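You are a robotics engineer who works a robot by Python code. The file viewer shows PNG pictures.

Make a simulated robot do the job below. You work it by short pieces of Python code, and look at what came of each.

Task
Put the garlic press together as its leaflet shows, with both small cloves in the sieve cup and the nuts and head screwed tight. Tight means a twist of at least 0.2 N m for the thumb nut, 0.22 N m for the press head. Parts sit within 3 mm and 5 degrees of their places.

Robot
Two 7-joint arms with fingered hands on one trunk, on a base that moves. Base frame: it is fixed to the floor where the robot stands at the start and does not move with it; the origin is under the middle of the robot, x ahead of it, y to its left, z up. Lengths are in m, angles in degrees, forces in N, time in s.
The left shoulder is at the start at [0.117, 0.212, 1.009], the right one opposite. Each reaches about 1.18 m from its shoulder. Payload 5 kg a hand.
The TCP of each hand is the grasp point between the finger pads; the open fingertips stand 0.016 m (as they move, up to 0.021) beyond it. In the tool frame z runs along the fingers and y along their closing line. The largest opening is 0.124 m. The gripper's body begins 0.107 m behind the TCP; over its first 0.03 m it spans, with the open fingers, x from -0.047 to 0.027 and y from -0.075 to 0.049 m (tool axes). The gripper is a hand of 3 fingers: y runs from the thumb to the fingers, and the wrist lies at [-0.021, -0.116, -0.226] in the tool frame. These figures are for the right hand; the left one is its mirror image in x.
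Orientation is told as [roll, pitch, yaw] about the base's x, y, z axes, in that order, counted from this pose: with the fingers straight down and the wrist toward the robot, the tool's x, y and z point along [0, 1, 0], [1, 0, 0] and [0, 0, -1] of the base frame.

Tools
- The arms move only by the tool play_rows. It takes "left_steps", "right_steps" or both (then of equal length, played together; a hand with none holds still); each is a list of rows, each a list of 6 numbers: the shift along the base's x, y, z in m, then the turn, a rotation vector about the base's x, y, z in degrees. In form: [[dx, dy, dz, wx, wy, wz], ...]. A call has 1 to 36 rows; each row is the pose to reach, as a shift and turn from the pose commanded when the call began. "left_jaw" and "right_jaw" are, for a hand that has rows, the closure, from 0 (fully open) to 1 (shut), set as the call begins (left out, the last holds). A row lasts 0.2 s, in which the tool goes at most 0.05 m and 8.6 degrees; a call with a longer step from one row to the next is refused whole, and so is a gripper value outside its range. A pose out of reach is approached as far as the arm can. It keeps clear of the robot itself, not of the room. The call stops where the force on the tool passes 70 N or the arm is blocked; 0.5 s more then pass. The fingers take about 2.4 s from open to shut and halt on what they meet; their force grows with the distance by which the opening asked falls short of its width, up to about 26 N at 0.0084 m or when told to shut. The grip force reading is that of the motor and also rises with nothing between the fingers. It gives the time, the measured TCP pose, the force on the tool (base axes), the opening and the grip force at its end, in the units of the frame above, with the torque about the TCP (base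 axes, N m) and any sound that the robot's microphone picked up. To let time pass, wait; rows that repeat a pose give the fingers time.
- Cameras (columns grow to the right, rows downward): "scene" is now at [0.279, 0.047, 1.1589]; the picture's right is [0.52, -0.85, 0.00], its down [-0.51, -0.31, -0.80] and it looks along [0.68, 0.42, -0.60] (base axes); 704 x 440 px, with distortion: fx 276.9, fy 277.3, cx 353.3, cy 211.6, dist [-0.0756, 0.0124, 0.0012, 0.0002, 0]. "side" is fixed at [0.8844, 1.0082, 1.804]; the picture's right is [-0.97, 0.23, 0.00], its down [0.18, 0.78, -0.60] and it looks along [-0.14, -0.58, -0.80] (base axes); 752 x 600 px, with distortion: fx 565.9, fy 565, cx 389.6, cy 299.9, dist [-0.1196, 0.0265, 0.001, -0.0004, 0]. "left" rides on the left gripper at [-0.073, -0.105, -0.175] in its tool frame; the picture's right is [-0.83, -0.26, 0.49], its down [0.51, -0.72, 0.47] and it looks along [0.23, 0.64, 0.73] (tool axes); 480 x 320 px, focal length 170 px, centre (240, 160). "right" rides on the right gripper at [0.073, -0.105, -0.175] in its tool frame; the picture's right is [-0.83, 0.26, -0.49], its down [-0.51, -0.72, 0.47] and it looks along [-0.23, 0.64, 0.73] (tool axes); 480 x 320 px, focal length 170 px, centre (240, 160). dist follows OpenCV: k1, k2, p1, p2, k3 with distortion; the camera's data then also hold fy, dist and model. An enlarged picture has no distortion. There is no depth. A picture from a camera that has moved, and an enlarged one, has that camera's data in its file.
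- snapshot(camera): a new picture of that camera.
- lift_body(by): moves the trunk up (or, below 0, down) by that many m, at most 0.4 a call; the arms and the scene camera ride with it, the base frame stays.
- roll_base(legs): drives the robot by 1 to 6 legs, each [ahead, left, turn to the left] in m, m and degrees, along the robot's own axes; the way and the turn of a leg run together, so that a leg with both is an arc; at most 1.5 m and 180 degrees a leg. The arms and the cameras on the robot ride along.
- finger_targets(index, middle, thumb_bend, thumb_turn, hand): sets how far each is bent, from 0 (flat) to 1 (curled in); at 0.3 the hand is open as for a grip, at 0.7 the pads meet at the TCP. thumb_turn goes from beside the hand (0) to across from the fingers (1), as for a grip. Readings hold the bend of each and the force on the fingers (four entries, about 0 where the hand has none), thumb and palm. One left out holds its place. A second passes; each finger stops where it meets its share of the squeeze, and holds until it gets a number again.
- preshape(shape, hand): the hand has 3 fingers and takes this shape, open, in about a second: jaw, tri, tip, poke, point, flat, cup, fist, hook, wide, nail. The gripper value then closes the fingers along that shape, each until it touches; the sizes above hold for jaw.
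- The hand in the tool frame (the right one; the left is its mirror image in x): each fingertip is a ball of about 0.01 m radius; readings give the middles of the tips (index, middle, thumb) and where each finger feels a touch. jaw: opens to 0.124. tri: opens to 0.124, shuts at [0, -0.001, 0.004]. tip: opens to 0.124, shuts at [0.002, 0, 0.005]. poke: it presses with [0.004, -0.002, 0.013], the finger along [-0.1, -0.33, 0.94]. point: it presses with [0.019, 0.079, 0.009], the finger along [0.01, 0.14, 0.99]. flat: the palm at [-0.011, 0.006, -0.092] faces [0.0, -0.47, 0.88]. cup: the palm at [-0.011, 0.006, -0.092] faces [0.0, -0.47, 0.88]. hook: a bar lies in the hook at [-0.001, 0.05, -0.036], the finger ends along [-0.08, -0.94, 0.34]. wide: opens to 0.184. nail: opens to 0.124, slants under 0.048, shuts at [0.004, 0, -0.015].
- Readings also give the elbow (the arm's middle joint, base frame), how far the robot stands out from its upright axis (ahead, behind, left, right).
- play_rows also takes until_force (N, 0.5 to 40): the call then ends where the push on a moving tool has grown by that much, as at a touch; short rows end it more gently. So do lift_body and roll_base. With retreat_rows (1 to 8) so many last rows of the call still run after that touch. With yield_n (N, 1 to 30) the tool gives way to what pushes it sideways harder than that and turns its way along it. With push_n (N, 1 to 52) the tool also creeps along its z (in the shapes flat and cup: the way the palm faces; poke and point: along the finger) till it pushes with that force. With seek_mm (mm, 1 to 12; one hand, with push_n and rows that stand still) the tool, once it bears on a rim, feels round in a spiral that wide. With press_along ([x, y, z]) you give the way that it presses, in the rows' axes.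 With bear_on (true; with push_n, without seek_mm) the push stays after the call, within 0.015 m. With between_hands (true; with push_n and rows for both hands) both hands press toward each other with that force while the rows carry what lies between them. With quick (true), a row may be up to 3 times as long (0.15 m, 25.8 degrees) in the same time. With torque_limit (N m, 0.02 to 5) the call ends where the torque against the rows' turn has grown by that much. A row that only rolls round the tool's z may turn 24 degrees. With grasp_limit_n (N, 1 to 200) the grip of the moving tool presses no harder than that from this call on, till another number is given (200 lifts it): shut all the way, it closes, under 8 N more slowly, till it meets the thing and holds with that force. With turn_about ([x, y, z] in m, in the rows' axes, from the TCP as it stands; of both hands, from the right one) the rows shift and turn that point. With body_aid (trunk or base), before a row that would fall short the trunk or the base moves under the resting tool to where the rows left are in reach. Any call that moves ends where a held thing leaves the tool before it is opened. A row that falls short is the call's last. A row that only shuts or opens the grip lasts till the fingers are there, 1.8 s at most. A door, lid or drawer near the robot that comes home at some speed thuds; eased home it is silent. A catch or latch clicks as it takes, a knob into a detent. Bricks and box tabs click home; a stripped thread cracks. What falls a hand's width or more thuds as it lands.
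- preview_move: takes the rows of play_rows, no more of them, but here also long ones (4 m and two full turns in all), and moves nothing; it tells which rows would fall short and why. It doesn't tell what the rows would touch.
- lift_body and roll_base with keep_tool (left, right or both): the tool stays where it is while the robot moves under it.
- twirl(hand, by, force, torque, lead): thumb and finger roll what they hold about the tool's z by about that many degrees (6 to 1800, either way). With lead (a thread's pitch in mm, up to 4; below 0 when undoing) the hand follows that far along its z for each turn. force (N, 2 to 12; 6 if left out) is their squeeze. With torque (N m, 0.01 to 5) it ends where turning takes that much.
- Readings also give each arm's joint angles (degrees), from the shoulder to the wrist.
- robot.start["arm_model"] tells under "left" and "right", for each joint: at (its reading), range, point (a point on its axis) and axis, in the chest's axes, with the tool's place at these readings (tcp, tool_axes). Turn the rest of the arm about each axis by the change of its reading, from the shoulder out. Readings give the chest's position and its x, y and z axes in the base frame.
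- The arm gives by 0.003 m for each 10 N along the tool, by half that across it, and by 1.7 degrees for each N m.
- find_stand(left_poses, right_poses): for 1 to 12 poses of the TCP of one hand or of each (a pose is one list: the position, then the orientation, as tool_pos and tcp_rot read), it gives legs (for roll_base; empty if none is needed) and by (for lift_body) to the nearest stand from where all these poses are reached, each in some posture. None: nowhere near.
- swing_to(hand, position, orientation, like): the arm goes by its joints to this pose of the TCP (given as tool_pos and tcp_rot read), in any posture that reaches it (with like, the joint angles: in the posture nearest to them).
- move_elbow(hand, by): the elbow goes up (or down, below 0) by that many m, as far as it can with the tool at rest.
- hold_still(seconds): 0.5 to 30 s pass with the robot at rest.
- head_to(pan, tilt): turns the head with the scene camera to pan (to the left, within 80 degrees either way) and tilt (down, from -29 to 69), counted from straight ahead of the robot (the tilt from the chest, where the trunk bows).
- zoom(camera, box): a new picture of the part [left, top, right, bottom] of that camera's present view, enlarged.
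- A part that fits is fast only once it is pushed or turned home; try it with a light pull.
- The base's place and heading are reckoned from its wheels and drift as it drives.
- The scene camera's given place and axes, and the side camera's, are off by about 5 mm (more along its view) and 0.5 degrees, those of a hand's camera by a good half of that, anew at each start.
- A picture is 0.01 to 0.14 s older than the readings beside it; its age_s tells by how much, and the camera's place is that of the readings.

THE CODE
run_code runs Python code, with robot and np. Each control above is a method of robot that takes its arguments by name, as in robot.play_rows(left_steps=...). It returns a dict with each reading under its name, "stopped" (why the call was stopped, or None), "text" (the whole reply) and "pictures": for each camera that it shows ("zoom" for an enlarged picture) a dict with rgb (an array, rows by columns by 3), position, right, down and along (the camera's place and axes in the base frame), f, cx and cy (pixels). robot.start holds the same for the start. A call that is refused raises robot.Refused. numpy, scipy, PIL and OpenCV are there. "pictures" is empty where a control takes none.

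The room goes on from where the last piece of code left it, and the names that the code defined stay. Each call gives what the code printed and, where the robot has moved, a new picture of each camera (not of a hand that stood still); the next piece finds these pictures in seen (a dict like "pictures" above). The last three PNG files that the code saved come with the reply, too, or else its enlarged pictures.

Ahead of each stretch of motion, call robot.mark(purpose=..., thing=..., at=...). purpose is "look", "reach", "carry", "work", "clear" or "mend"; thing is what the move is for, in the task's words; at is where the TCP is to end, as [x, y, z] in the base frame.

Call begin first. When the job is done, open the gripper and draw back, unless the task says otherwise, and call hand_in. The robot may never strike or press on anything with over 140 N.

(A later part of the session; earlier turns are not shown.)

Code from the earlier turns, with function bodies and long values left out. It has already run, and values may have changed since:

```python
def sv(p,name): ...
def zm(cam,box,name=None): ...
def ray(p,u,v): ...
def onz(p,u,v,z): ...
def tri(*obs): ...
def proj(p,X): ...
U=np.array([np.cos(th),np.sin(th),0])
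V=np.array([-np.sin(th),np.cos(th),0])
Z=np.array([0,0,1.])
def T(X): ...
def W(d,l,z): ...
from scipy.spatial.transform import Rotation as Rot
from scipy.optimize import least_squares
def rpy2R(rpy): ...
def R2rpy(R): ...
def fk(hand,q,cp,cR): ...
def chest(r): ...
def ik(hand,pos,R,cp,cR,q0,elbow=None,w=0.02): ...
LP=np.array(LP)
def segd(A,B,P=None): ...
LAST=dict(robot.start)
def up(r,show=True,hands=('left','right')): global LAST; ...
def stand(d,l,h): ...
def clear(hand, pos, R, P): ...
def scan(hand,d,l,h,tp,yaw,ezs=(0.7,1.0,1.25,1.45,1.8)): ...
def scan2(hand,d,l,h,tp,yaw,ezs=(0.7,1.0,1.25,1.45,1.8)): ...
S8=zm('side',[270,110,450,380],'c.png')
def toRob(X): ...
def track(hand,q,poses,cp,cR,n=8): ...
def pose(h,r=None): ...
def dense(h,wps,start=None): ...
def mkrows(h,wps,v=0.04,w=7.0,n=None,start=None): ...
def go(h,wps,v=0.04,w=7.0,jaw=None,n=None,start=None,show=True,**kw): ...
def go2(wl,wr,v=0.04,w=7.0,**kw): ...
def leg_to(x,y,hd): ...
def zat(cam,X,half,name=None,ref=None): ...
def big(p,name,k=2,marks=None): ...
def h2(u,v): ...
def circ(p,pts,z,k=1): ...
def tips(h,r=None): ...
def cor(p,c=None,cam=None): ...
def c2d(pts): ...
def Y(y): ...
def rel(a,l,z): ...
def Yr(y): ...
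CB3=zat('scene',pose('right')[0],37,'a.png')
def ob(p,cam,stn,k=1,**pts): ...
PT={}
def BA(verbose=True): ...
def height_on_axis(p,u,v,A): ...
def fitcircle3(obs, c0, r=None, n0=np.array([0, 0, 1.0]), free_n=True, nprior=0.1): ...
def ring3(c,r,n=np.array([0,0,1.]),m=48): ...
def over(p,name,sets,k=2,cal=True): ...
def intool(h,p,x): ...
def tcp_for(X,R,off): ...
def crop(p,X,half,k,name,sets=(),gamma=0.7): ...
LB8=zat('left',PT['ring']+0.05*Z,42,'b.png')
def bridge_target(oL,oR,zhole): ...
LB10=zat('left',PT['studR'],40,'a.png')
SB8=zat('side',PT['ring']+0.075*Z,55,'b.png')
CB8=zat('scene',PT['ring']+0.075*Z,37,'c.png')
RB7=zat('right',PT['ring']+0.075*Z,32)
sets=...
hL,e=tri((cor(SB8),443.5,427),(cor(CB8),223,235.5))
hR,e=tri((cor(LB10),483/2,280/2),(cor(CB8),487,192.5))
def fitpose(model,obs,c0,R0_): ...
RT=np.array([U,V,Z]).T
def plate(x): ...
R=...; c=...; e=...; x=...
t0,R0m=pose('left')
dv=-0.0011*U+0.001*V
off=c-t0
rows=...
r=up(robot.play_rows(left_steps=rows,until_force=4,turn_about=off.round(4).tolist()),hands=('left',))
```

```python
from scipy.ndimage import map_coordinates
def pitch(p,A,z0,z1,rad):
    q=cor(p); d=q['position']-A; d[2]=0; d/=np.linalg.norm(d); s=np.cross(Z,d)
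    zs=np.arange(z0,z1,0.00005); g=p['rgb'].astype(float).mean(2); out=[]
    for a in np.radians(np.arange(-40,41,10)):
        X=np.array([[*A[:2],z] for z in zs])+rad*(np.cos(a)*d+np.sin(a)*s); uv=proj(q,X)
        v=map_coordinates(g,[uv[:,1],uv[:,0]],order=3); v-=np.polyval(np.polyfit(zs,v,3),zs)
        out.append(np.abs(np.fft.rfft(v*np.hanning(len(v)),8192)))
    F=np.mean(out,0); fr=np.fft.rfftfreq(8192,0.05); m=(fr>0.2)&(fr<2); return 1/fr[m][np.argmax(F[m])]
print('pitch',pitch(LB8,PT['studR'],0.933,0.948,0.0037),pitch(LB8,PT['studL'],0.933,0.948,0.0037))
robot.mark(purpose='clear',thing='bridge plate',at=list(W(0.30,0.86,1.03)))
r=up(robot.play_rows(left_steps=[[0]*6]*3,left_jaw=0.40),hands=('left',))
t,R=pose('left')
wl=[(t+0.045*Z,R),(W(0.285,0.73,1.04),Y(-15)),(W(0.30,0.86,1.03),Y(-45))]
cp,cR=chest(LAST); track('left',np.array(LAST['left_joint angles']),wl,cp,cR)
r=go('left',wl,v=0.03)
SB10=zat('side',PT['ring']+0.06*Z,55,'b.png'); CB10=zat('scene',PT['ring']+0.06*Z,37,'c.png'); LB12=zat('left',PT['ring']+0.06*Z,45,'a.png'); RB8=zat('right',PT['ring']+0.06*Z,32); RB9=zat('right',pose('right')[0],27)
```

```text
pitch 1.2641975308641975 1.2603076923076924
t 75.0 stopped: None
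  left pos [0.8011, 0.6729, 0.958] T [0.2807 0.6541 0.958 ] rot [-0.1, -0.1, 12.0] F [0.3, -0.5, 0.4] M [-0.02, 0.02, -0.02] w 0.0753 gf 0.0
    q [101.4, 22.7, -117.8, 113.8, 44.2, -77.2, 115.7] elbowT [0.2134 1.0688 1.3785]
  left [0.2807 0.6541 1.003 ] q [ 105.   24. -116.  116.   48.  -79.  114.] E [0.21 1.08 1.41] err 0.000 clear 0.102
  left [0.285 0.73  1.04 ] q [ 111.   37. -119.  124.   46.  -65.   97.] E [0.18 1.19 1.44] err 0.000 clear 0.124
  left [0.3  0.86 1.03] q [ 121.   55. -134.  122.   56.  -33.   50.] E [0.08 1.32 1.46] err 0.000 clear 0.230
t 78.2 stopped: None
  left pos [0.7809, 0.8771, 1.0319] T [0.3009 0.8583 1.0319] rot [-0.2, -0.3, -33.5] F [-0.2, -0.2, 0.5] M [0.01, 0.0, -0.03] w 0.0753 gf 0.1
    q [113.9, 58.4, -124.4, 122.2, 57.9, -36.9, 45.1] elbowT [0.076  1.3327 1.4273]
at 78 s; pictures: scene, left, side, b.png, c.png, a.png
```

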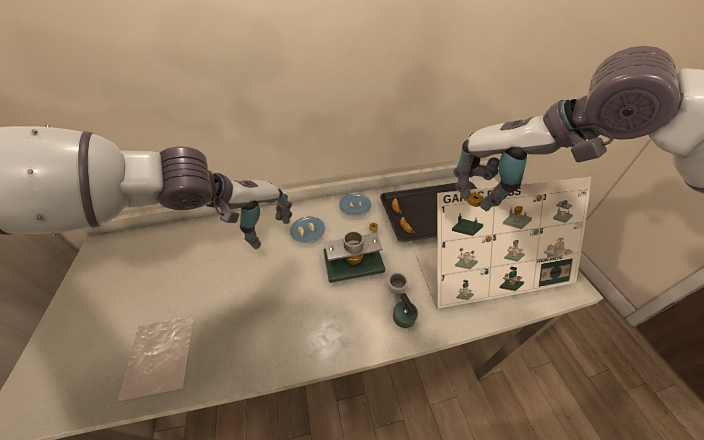

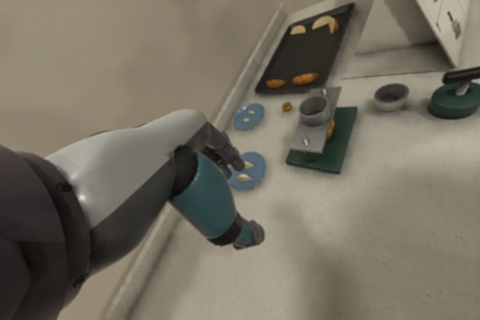

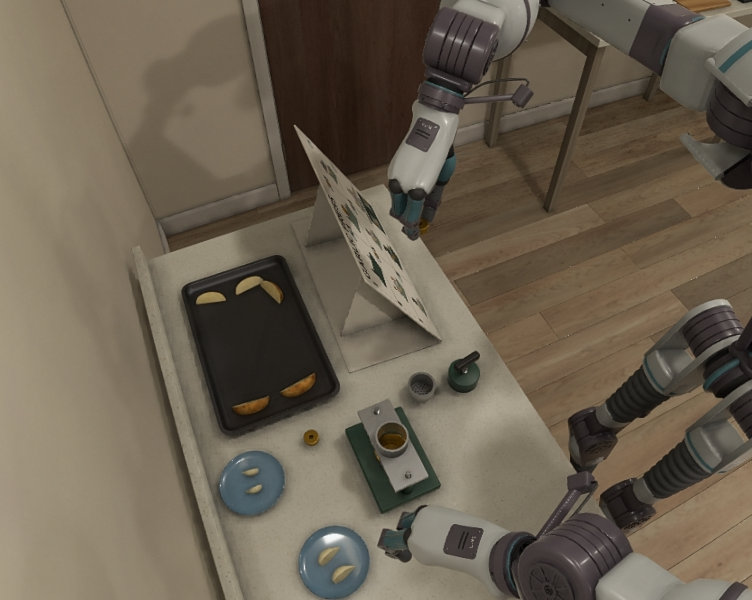

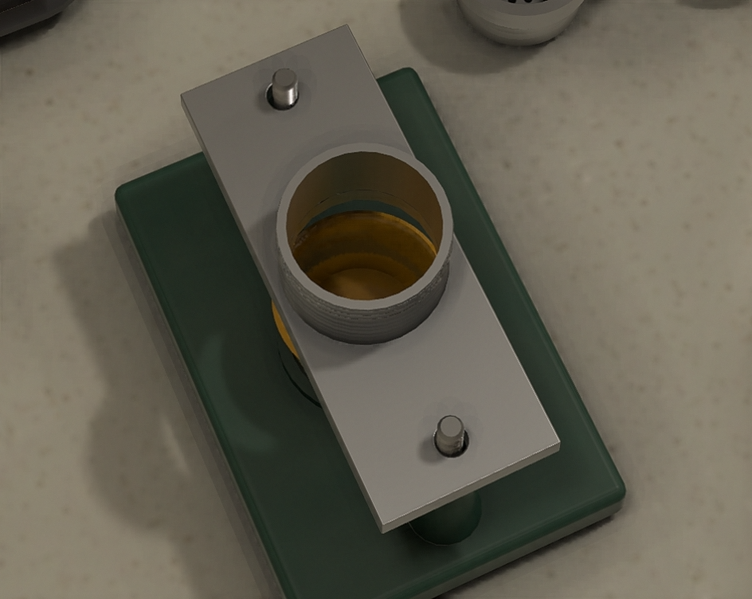

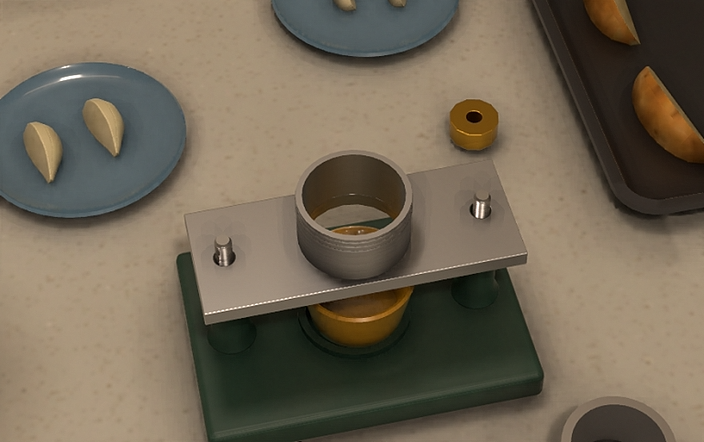

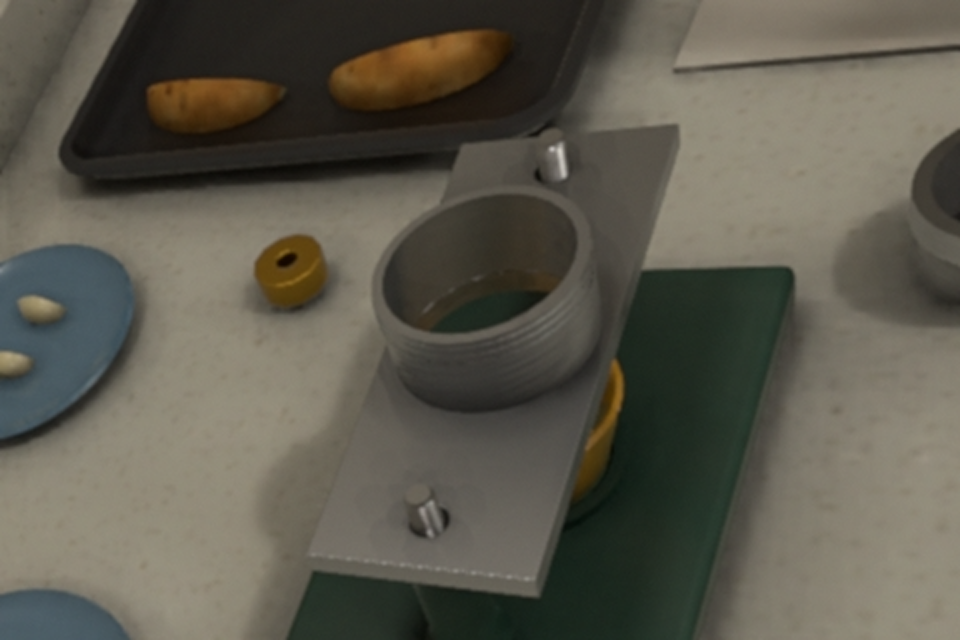

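```python
S8['cam']='side'
X,e=tri((cor(CB3),141,213),(cor(S8),389,379)); print('leaf corner',T(X),e)
LP=LP+(X-W(0.244,0.47,1.135))*np.array([1,1,0])
ob(LB12,'left','B',2,studL=(419,493),studR=(551.5,136),nut1=(286.5,259)); ob(SB10,'side','B',studL=(450,426),studR=(285,78)); ob(CB10,'scene','B',studL=(223,242),studR=(482.5,197),nut1=(474,117))
BA(False)
print(T(PT['studR']),T(PT['studL']),PT['tR_nut'])
no=np.array([0.0004,-0.0016,0.0155])   # nut's bottom centre in the tool
RN=Y(-10)
tg=tcp_for(PT['studR']+0.006*Z,RN,no)
wl=[(W(0.175,0.555,1.16),Y(15)),(tg+0.07*Z-0.01*U,Y(-7)),(tg,RN)]
cp,cR=chest(LAST); track('right',np.array(LAST['right_joint angles']),wl+[(tg-0.02*Z,RN),(tg-0.02*Z,Y(-45))],cp,cR)
```

```text
leaf corner [0.2388 0.4705 1.1236] [0.0009, 0.0009]
[0.2786 0.5969 0.9494] [0.2795 0.7173 0.9494] [ 0.     -0.0009  0.003 ]
  right [0.175 0.555 1.16 ] q [ 89.  64. -77. 137.  62. -71.  51.] E [-0.16  0.13  1.34] err 0.000 clear 0.121
  right [0.2701 0.5963 1.0409] q [ 81.  47. -84. 124.  40. -81.  76.] E [-0.06  0.2   1.27] err 0.000 clear 0.074
  right [0.2801 0.5963 0.9709] q [ 76.  45. -86. 120.  33. -78.  80.] E [-0.06  0.21  1.23] err 0.000 clear 0.071
  right [0.2801 0.5963 0.9509] q [ 74.  45. -87. 119.  31. -77.  80.] E [-0.06  0.21  1.22] err 0.000 clear 0.064
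  right [0.2801 0.5963 0.9509] q [  71.   36.  -83.  115.   31. -104.  108.] E [-0.02  0.27  1.19] err 0.000 clear 0.062
at 78 s; pictures: none, as the robot has not moved
```

```python
robot.mark(purpose='carry',thing='thumb nut',at=list(tg-0.008*Z))
r=go('right',wl,v=0.03)
print('err',T(r['right_tool_pos'])-T(tg),r['right_fingertips'],r.get('right_touch'))
Xs=PT['studR']+0.01*Z
RB10=zat('right',Xs,27,'a.png'); SB11=zat('side',Xs,50); LB13=zat('left',Xs,27,'c.png'); CB11=zat('scene',Xs,37)
K=crop(SB11,Xs,120,3,'b.png')
```

```text
t 81.5 stopped: None
  right pos [0.8098, 0.6132, 0.9702] T [0.2775 0.5938 0.9702] rot [-0.2, 0.1, 1.3] F [0.5, 0.5, -1.6] M [0.04, 0.0, 0.0] w 0.0208 gf 10.2
    q [75.9, 45.2, -87.2, 119.7, 33.3, -78.2, 79.9] elbowT [-0.0566  0.2102  1.2345]
err [-0.0026 -0.0024 -0.0007] [[0.0034, 0.019, 0.0049], [-0.0131, -0.0027, -0.0708], [0.0011, -0.022, 0.0024]] [[0.0014, 0.0119, 0.0055], None, [0.0022, -0.0135, 0.0039]]
at 81 s; pictures: scene, right, side, a.png, c.png, b.png
```

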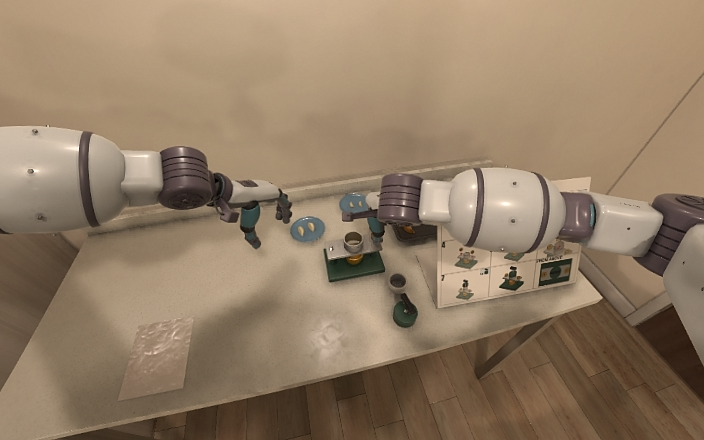

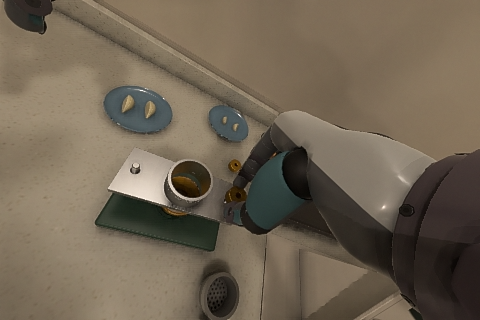

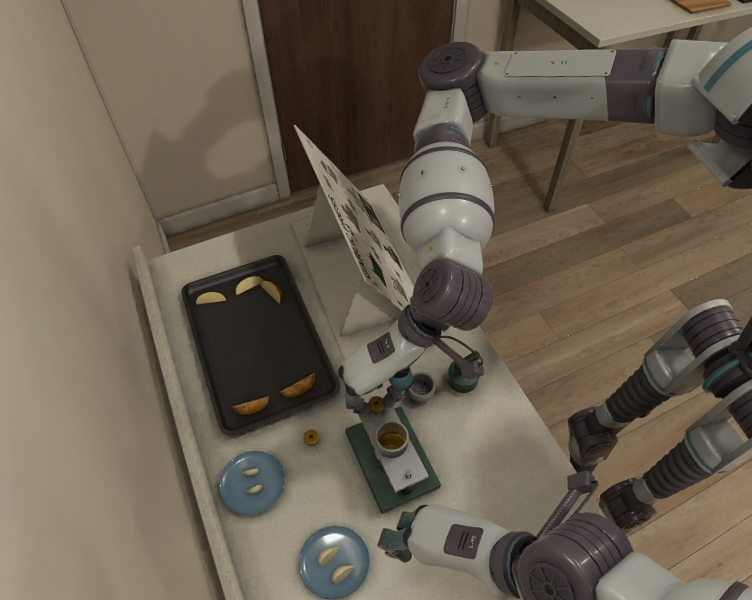

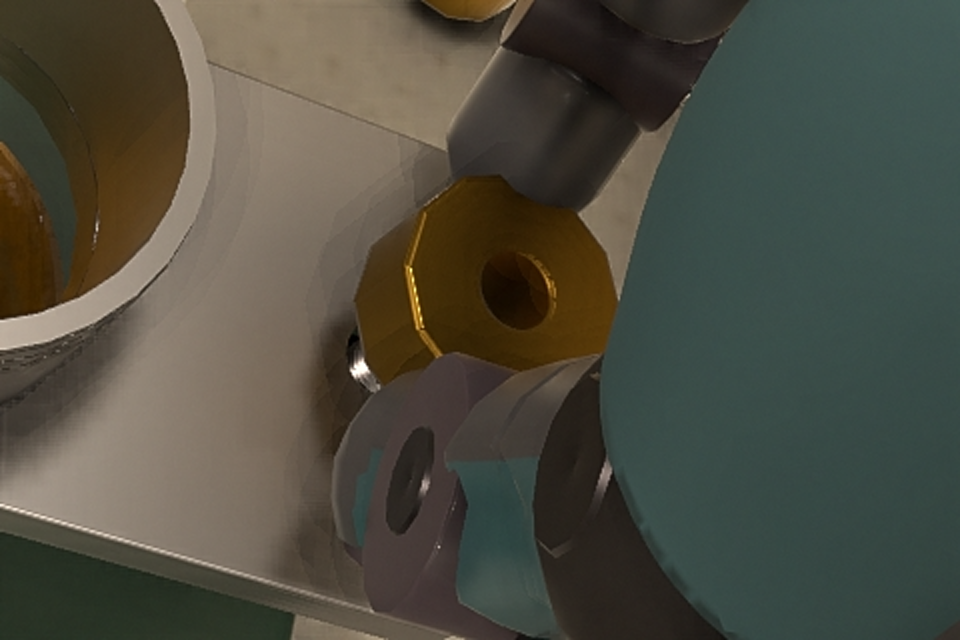

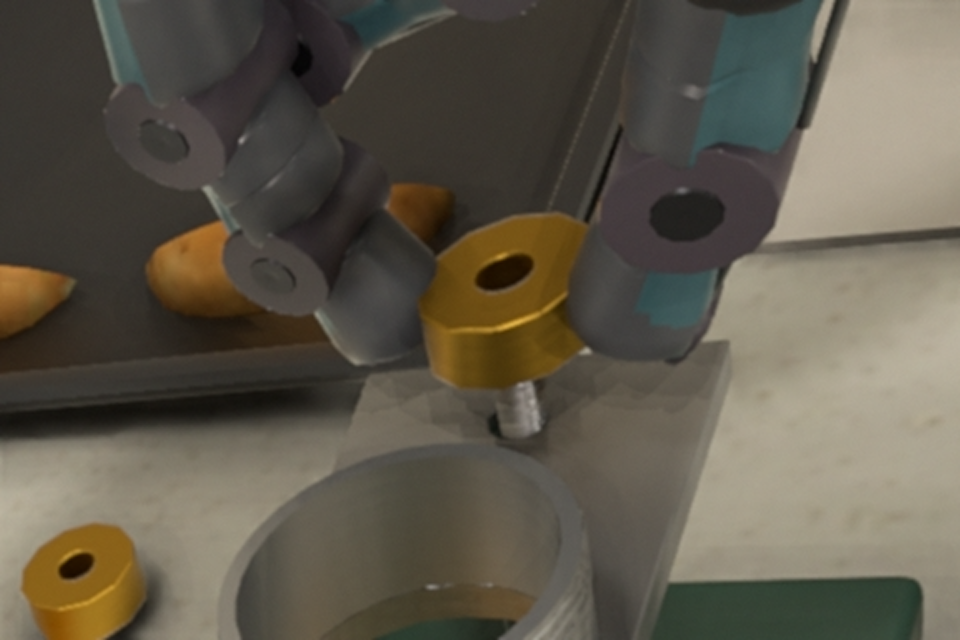

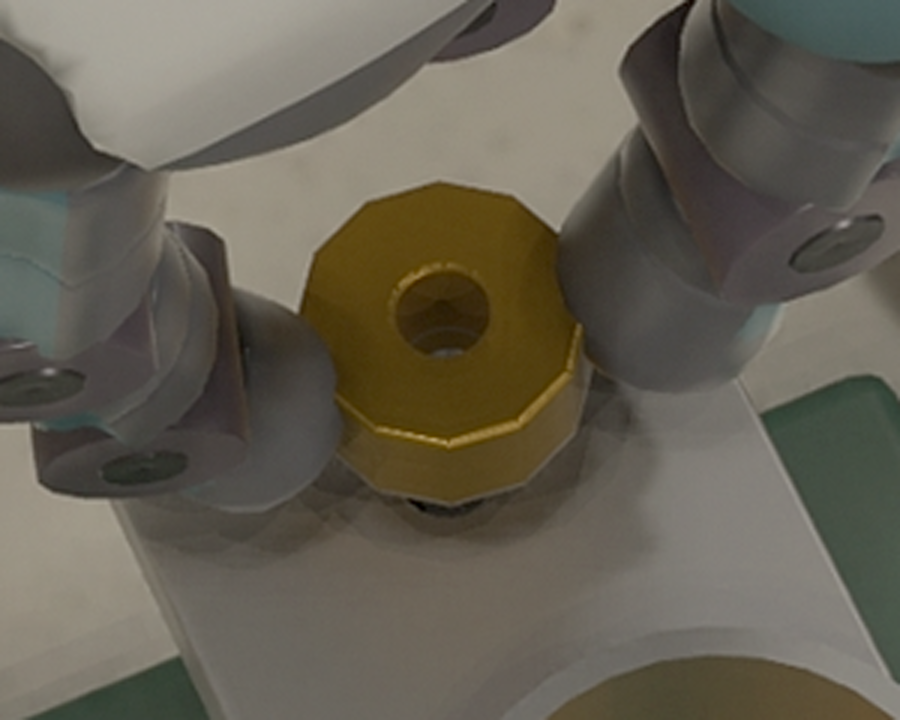

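```python
def nutm(x):
    Rr=0.0132+x[0]*1e-3; h=0.0135+x[1]*1e-3
    M={'c':(0,0,0)}
    for k in range(12):
        a=np.radians(30*k); M[f't{k}']=(Rr*np.cos(a),Rr*np.sin(a),0); M[f'b{k}']=(Rr*np.cos(a),Rr*np.sin(a),-h)
    return M
Rn0=Rot.from_euler('z',11.3+70,degrees=True).as_matrix()
oS=(K,1,dict(c=(441,312),t0=(449,444),t1=(522,425),t2=(571,372),t11=(377,430),t6=(438,181),t5=(513,197),t7=(366,202),t8=(316,255),b0=(450,505),b1=(524,484),b11=(383,490)))
c,R,x,e=fitpose(nutm,[oS,(LB13,2,dict(c=(504,272))),(RB10,2,dict(c=(519,290)))],PT['studR']+0.019*Z,Rn0)
print(T(c),RT.T@R[:,2],x[6:],e.round(1))
M=nutm(x[6:])
for p in (LB13,RB10): print({k:tuple((proj(cor(p),c+R@np.array(v))[0]*2).round().astype(int).tolist()) for k,v in M.items()})
print(proj(cor(LB13),[PT['nut1'],[*PT['studR'][:2],0.937]])*2)
```

```text
[0.2789 0.5958 0.9678] [ 0.0128 -0.009   0.9999] [ 0.0339 -0.5135] [ 0.2 -0.2 -0.  -0.1 -0.1 -0.4  0.  -0.2 -0.2 -0.1 -0.  -0.1 -0.3 -0.3  0.1 -0.1  0.  -0.4  0.2 -0.  -0.  -0.1 -0.3  0.1 -0.5  0.2 -1.6 -0.1]
{'c': (502, 273), 't0': (449, 332), 'b0': (461, 395), 't1': (492, 331), 'b1': (504, 394), 't2': (539, 314), 'b2': (550, 378), 't3': (577, 285), 'b3': (586, 350), 't4': (593, 253), 'b4': (602, 319), 't5': (585, 227), 'b5': (594, 293), 't6': (554, 214), 'b6': (564, 280), 't7': (511, 217), 'b7': (522, 282), 't8': (466, 235), 'b8': (478, 298), 't9': (431, 262), 'b9': (443, 325), 't10': (414, 292), 'b10': (427, 354), 't11': (420, 318), 'b11': (434, 380)}
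{'c': (505, 289), 't0': (411, 211), 'b0': (357, 252), 't1': (395, 266), 'b1': (340, 306), 't2': (408, 330), 'b2': (353, 368), 't3': (449, 384), 'b3': (391, 419), 't4': (505, 411), 'b4': (446, 444), 't5': (559, 404), 'b5': (499, 437), 't6': (597, 367), 'b6': (536, 401), 't7': (609, 311), 'b7': (549, 346), 't8': (594, 251), 'b8': (535, 289), 't9': (556, 202), 'b9': (499, 242), 't10': (505, 175), 'b10': (449, 216), 't11': (452, 178), 'b11': (397, 220)}
[[ 76.0604 563.8046]
 [524.7681 423.6163]]
at 81 s; pictures: none, as the robot has not moved
```

```python
oL_=(LB13,2,dict(c=(504,272),t0=(447,331),t1=(496,330),t2=(541,312),b0=(457,387),b1=(505,389),t6=(556,212),t7=(512,215)))
c,R,x,e=fitpose(nutm,[oS,oL_],PT['studR']+0.019*Z,Rn0)
print(T(c),RT.T@R[:,2],x[6:],e.round(1))
st_,e=tri((cor(LB12),551.5/2,136/2),(cor(SB10),285,78)); print('stud',T(st_),e)
bot=c-R[:,2]*(0.0135+x[7]*1e-3); print('bottom - stud',T(bot)-T(st_))
t,Rr=pose('right'); print('in tool',Rr.T@(c-t),Rr.T@R[:,2])
```

```text
[0.2788 0.5959 0.9681] [-0.0019 -0.0203  0.9998] [ 0.2167 -1.6811] [ 0.4 -0.2  0.2 -0.1  0.2 -0.3  0.4 -0.2 -0.  -0.1  0.1 -0.2 -0.1 -0.4  0.1 -0.2 -0.  -0.4  0.3 -0.3  0.2 -0.4 -0.3 -0.2 -0.4  0.1  0.2  0.1 -0.7  0.1 -0.1
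  0.3  0.3  0.5 -0.6  0.  -0.2  0.4 -0.2  0.3]
stud [0.2785 0.597  0.949 ] [0.0001, 0.0001]
bottom - stud [ 0.0003 -0.0009  0.0073]
in tool [0.0023 0.0009 0.0021] [-0.0238 -0.0001 -0.9997]
at 81 s; pictures: none, as the robot has not moved
```

```python
t0,_=pose('right')
dv=-0.0003*U+0.0009*V
rows=[[*(dv-z*Z),0,0,0] for z in [0.001,0.003,0.005]+list(np.arange(0.006,0.0151,0.001))]
r=up(robot.play_rows(right_steps=rows,until_force=2.5),hands=('right',))
print(T(r['right_tool_pos'])-T(t0),r['right_fingertips'],r.get('right_touch'),r.get('sound'))
RB11=zat('right',Xs,27,'a.png'); SB12=zat('side',Xs,50); LB14=zat('left',Xs,27,'c.png')
K=crop(SB12,Xs,120,3,'b.png')
```

```text
t 82.7 stopped: stopped in row 4 (right hand): the force on the tool changed by as much as was asked; the commanded pose now lies on the row's line, as far along as the tool got
  right pos [0.8103, 0.616, 0.9678] T [0.2786 0.5965 0.9678] rot [-0.2, 0.0, 1.2] F [0.7, 0.2, -1.1] M [-0.01, -0.01, 0.01] w 0.0195 gf 9.8
    q [75.6, 45.0, -87.2, 119.7, 32.9, -78.3, 80.0] elbowT [-0.0547  0.2138  1.2353]
[ 0.001   0.0026 -0.0024] [[0.0034, 0.019, 0.0049], [-0.0131, -0.0027, -0.0708], [0.0004, -0.0219, 0.0033]] [[0.0011, 0.0128, 0.005], None, [0.0015, -0.0139, 0.0047]] None
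at 83 s; pictures: scene, side, a.png, c.png, b.png
```

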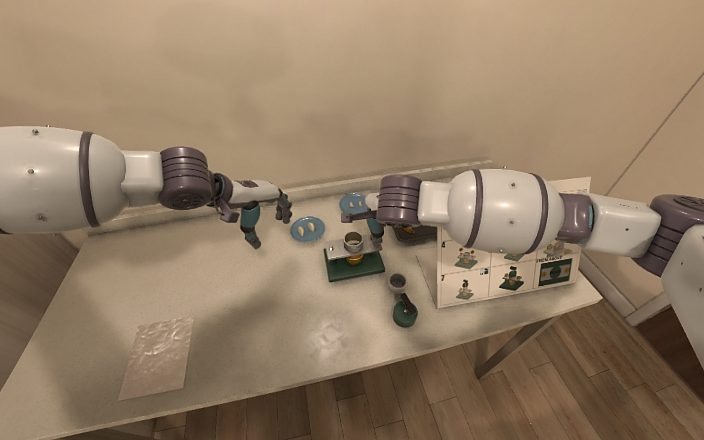

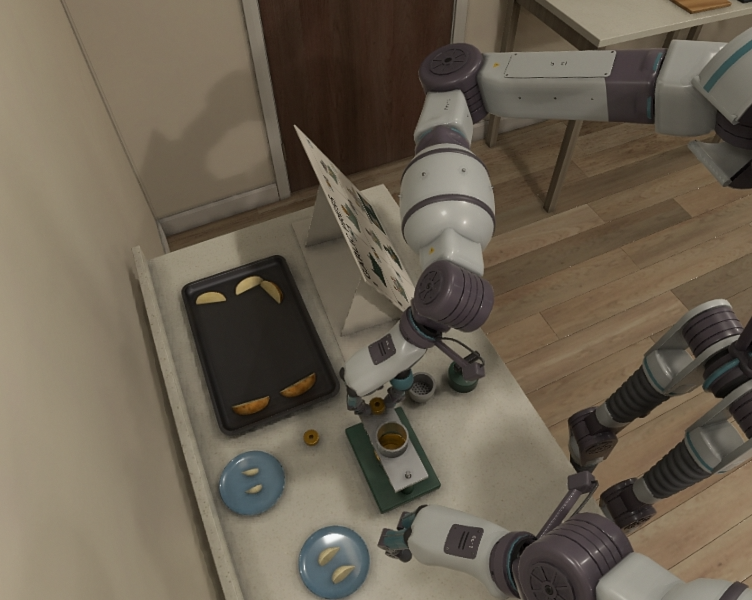

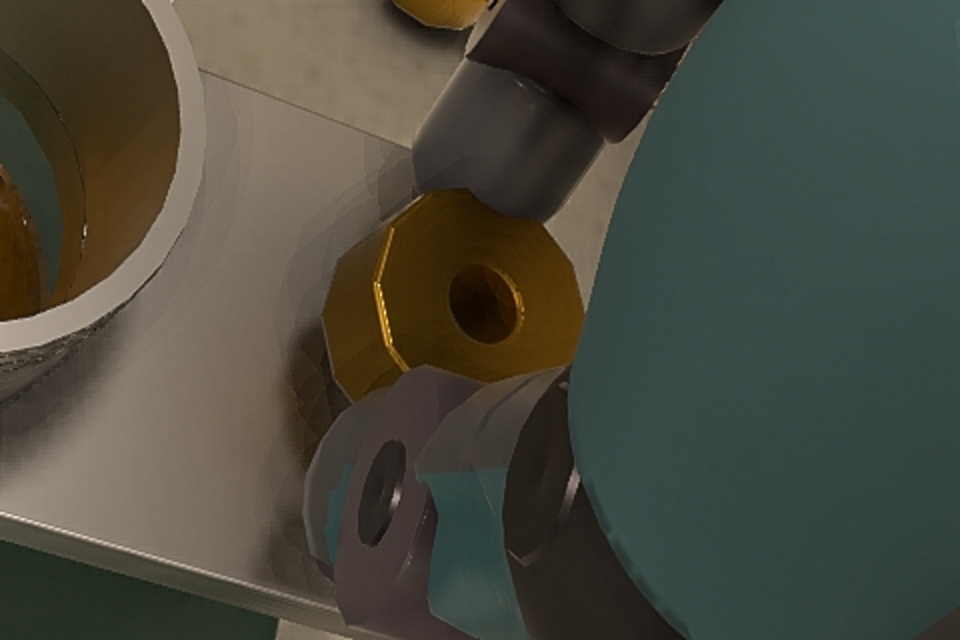

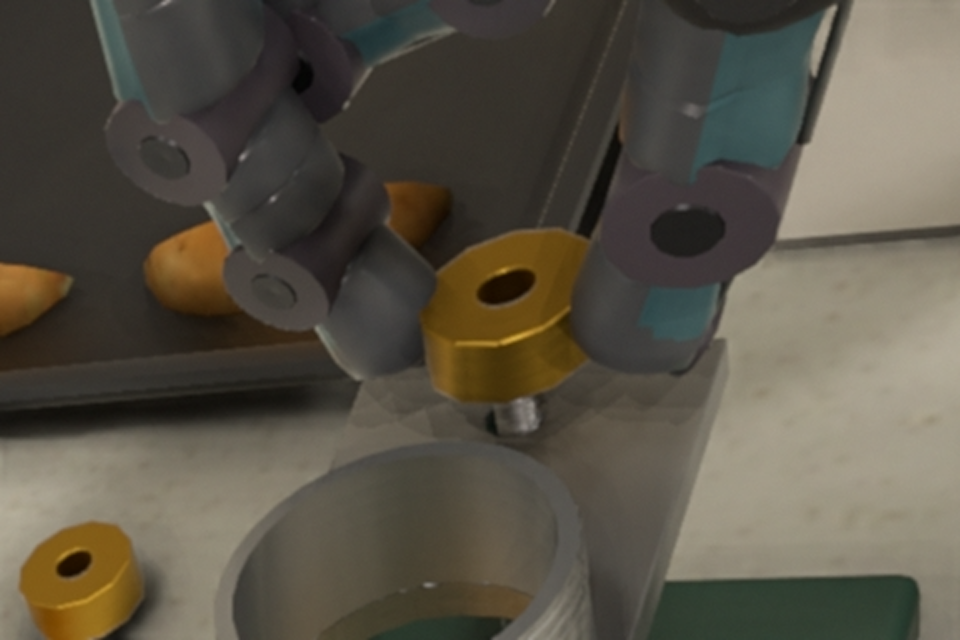

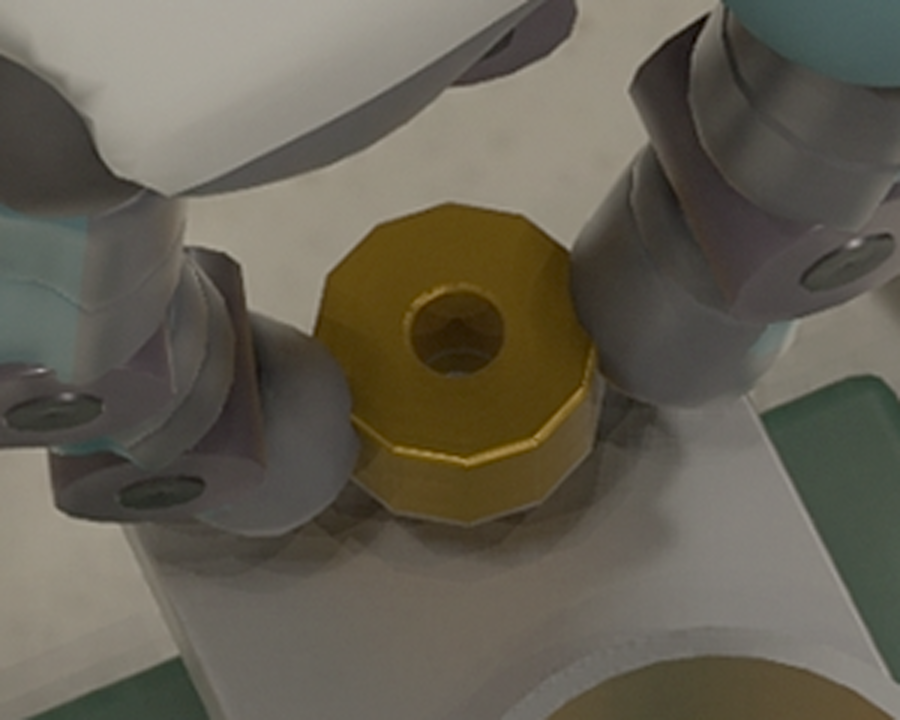

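```python
def local(p,ref_pts):
    # shift the principal point so that known still points fall where they are seen
    q=cor(p); d=np.mean([np.array(uv)-proj(q,X)[0] for X,uv in ref_pts],0); q=dict(q); q['cx']+=d[0]; q['cy']+=d[1]; return q,d
q,d=local(LB14,[(PT['nut1'],(74/2,563/2))]); print(d)
X,e=tri((cor(K),457,332),(q,506/2,286.5/2)); print(T(X),e,T(X)-T(st_))
print(r['text'][-900:])
```

```text
[0.3785 0.4122]
[0.278  0.5971 0.9657] [0.0003, 0.0003] [-0.0005  0.0001  0.0167]
orce: 9.8
right_shape: tip
right_bend: [0.63, 1.0, 0.63, 1.0]
right_finger forces: [8.3, 0.0, 0.0, 0.0, 7.6, 0.0]
right_fingertips: [[0.0034, 0.019, 0.0049], [-0.0131, -0.0027, -0.0708], [0.0004, -0.0219, 0.0033]]
right_touch: [[0.0011, 0.0128, 0.005], -, [0.0015, -0.0139, 0.0047]]
right_joint angles: [75.6, 45.0, -87.2, 119.7, 32.9, -78.3, 80.0]
right_elbow: [0.5585, 0.1754, 1.2353]
right joints allow a turn about the tool's z of: [90.0, -240.0]
trunk travel left (down, up): [-0.557, 0.007]
robot x, y, heading: [0.1985, 0.6909, 1.6]
stands out: [0.672, 0.26, 0.695, 0.602]
chest position: [0.1891, 0.6882, 1.3762]
chest axes: [[0.9888, 0.0238, -0.1471], [-0.024, 0.9997, 0.0], [0.1471, 0.0035, 0.9891]]
head pan, tilt: [-3.0, 45.0]
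stopped in row 4 (right hand): the force on the tool changed by as much as was asked; the commanded pose now lies on the row's line, as far along as the tool got
at 83 s; pictures: none, as the robot has not moved
```

```python
t0,_=pose('right')
dv=0.0003*U
rows=[[*(dv-z*Z),0,0,0] for z in np.arange(0.001,0.0121,0.001)]
r=up(robot.play_rows(right_steps=rows,until_force=3.5),hands=('right',))
print(T(r['right_tool_pos'])-T(t0),r['right_fingertips'],r.get('right_touch'),r.get('sound'))
def look_nut(S,hand='right',other='left'):
    global PH,PS,PO,K
    Xs=S+0.006*Z
    PH=zat(hand,Xs,27,'a.png'); PS=zat('side',Xs,50); PO=zat(other,Xs,27,'c.png'); K=crop(PS,Xs,120,3,'b.png')
look_nut(PT['studR'])
```

```text
t 85.2 stopped: stopped in row 10 (right hand): the force on the tool changed by as much as was asked; the commanded pose now lies on the row's line, as far along as the tool got
  right pos [0.8106, 0.6153, 0.9613] T [0.2787 0.5957 0.9613] rot [-0.2, 0.0, 1.2] F [1.3, -0.4, -2.0] M [0.01, -0.02, -0.01] w 0.0215 gf 10.4
    q [75.0, 44.8, -87.3, 119.3, 32.2, -78.0, 80.1] elbowT [-0.0559  0.2142  1.2276]
[ 0.0002 -0.0007 -0.0065] [[0.0034, 0.019, 0.0049], [-0.0131, -0.0027, -0.0708], [0.0009, -0.0224, 0.0037]] [[0.0007, 0.0122, 0.0049], None, [0.0027, -0.0137, 0.0027]] None
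at 85 s; pictures: scene, right, side, a.png, c.png, b.png
```

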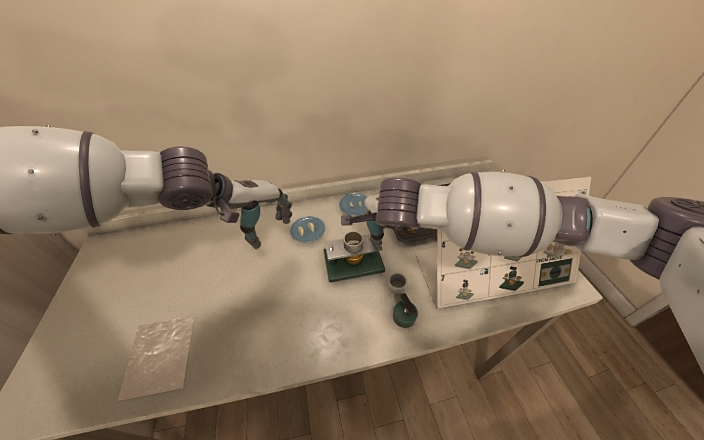

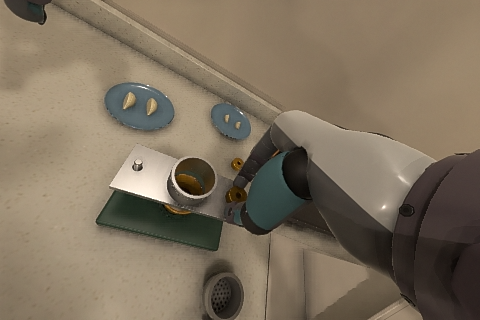

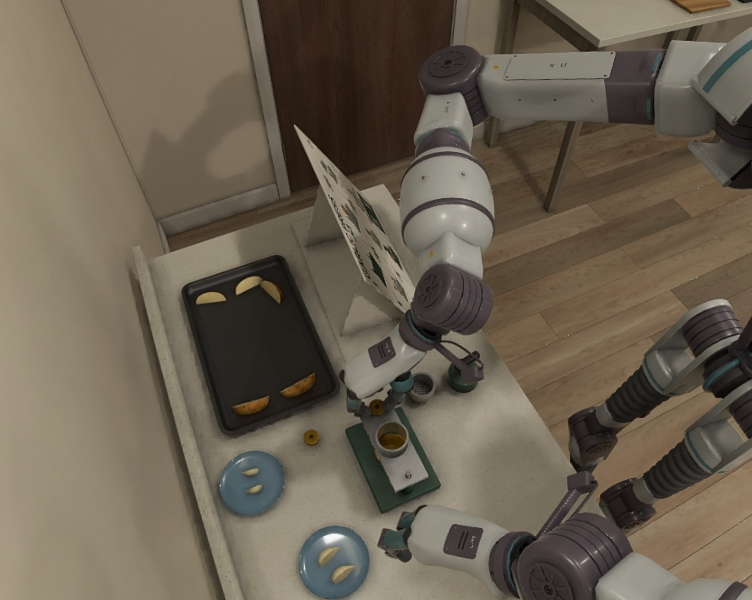

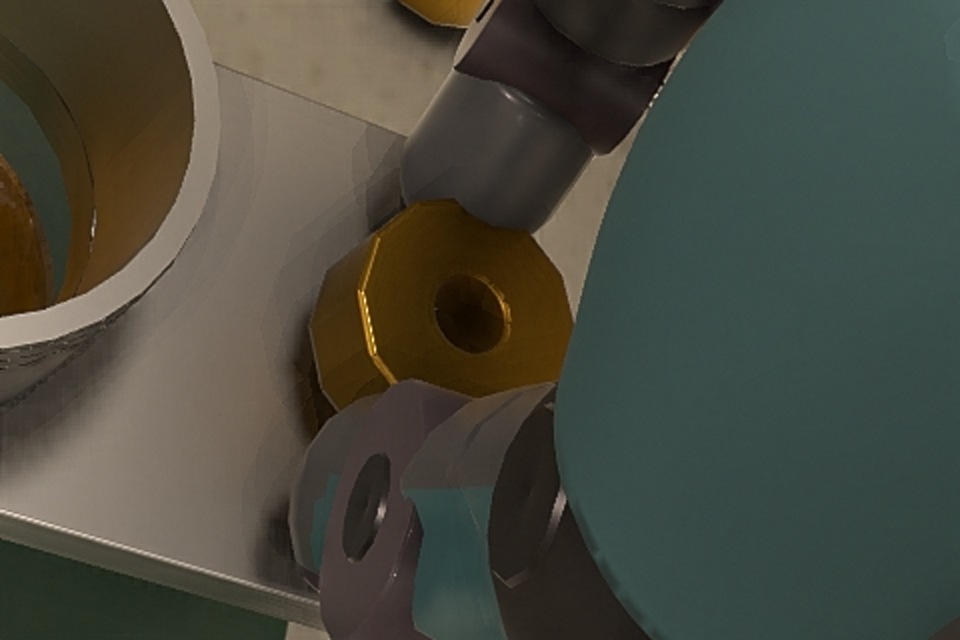

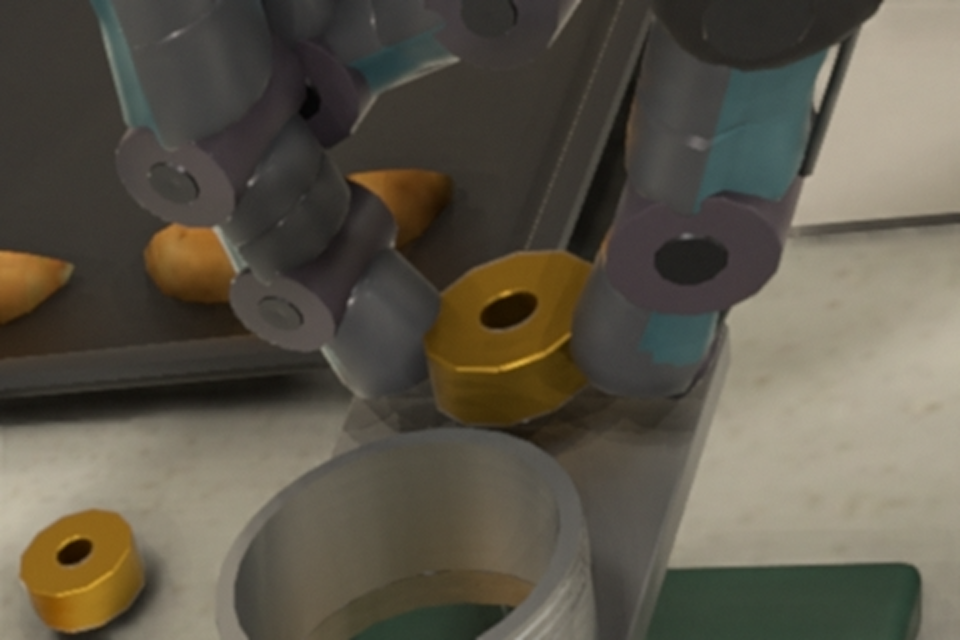

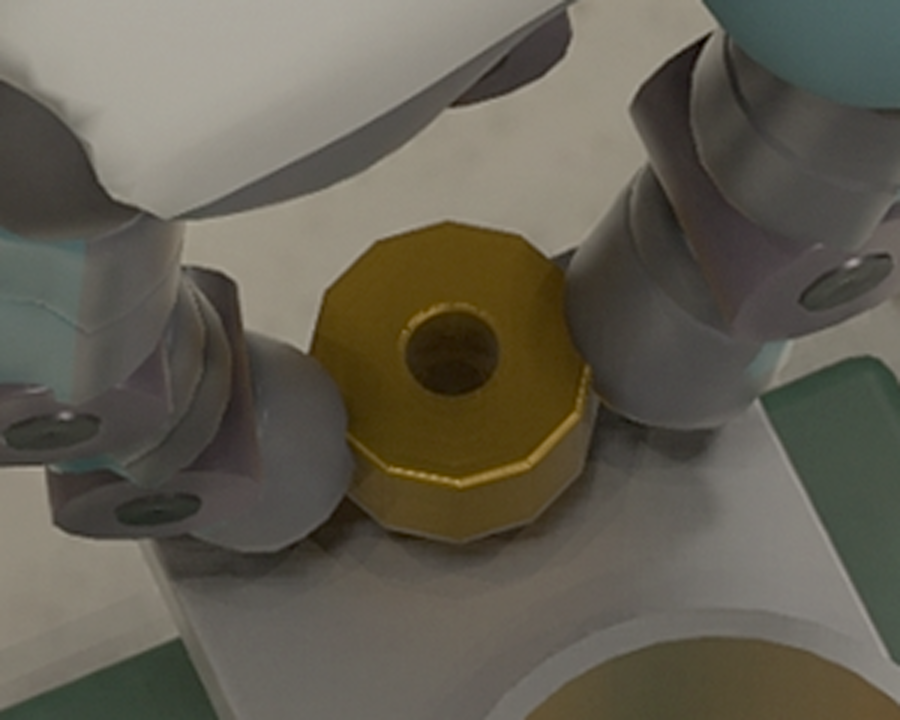

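```python
robot.mark(purpose='work',thing='thumb nut',at=list(np.array(LAST['right_tool_pos'])-0.009*Z))
r=up(robot.twirl(hand='right',by=360,lead=1.25,force=6,torque=0.1),hands=('right',))
print(r['text'][r['text'].find('right_shape'):])
look_nut(PT['studR'])
```

```text
t 103.7 stopped: None
  right pos [0.8101, 0.6171, 0.9602] T [0.2786 0.5976 0.9602] rot [-0.2, 0.1, 1.2] F [-0.5, 0.5, 0.6] M [-0.01, 0.02, 0.02] w 0.0247 gf 0.1
    q [75.0, 44.7, -87.3, 119.2, 32.3, -78.0, 80.1] elbowT [-0.0563  0.2126  1.2283]
right_shape: tip
right_bend: [0.62, 0.96, 0.63, 1.0]
right_finger forces: [0.0, 0.0, 0.0, 0.1, 0.0, 0.0]
right_fingertips: [[0.0095, 0.0226, 0.0053], [-0.0133, -0.0031, -0.0622], [-0.0067, -0.0238, 0.003]]
right_joint angles: [75.0, 44.7, -87.3, 119.2, 32.3, -78.0, 80.1]
right_elbow: [0.5571, 0.1739, 1.2283]
trunk travel left (down, up): [-0.557, 0.007]
robot x, y, heading: [0.1985, 0.6909, 1.6]
stands out: [0.673, 0.26, 0.695, 0.6]
chest position: [0.1893, 0.6881, 1.3762]
chest axes: [[0.9888, 0.0238, -0.1472], [-0.024, 0.9997, 0.0], [0.1472, 0.0035, 0.9891]]
head pan, tilt: [-3.0, 45.0]
fingers rolled: 358.0
strokes: 9
at 104 s; pictures: scene, right, side, a.png, c.png, b.png
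```

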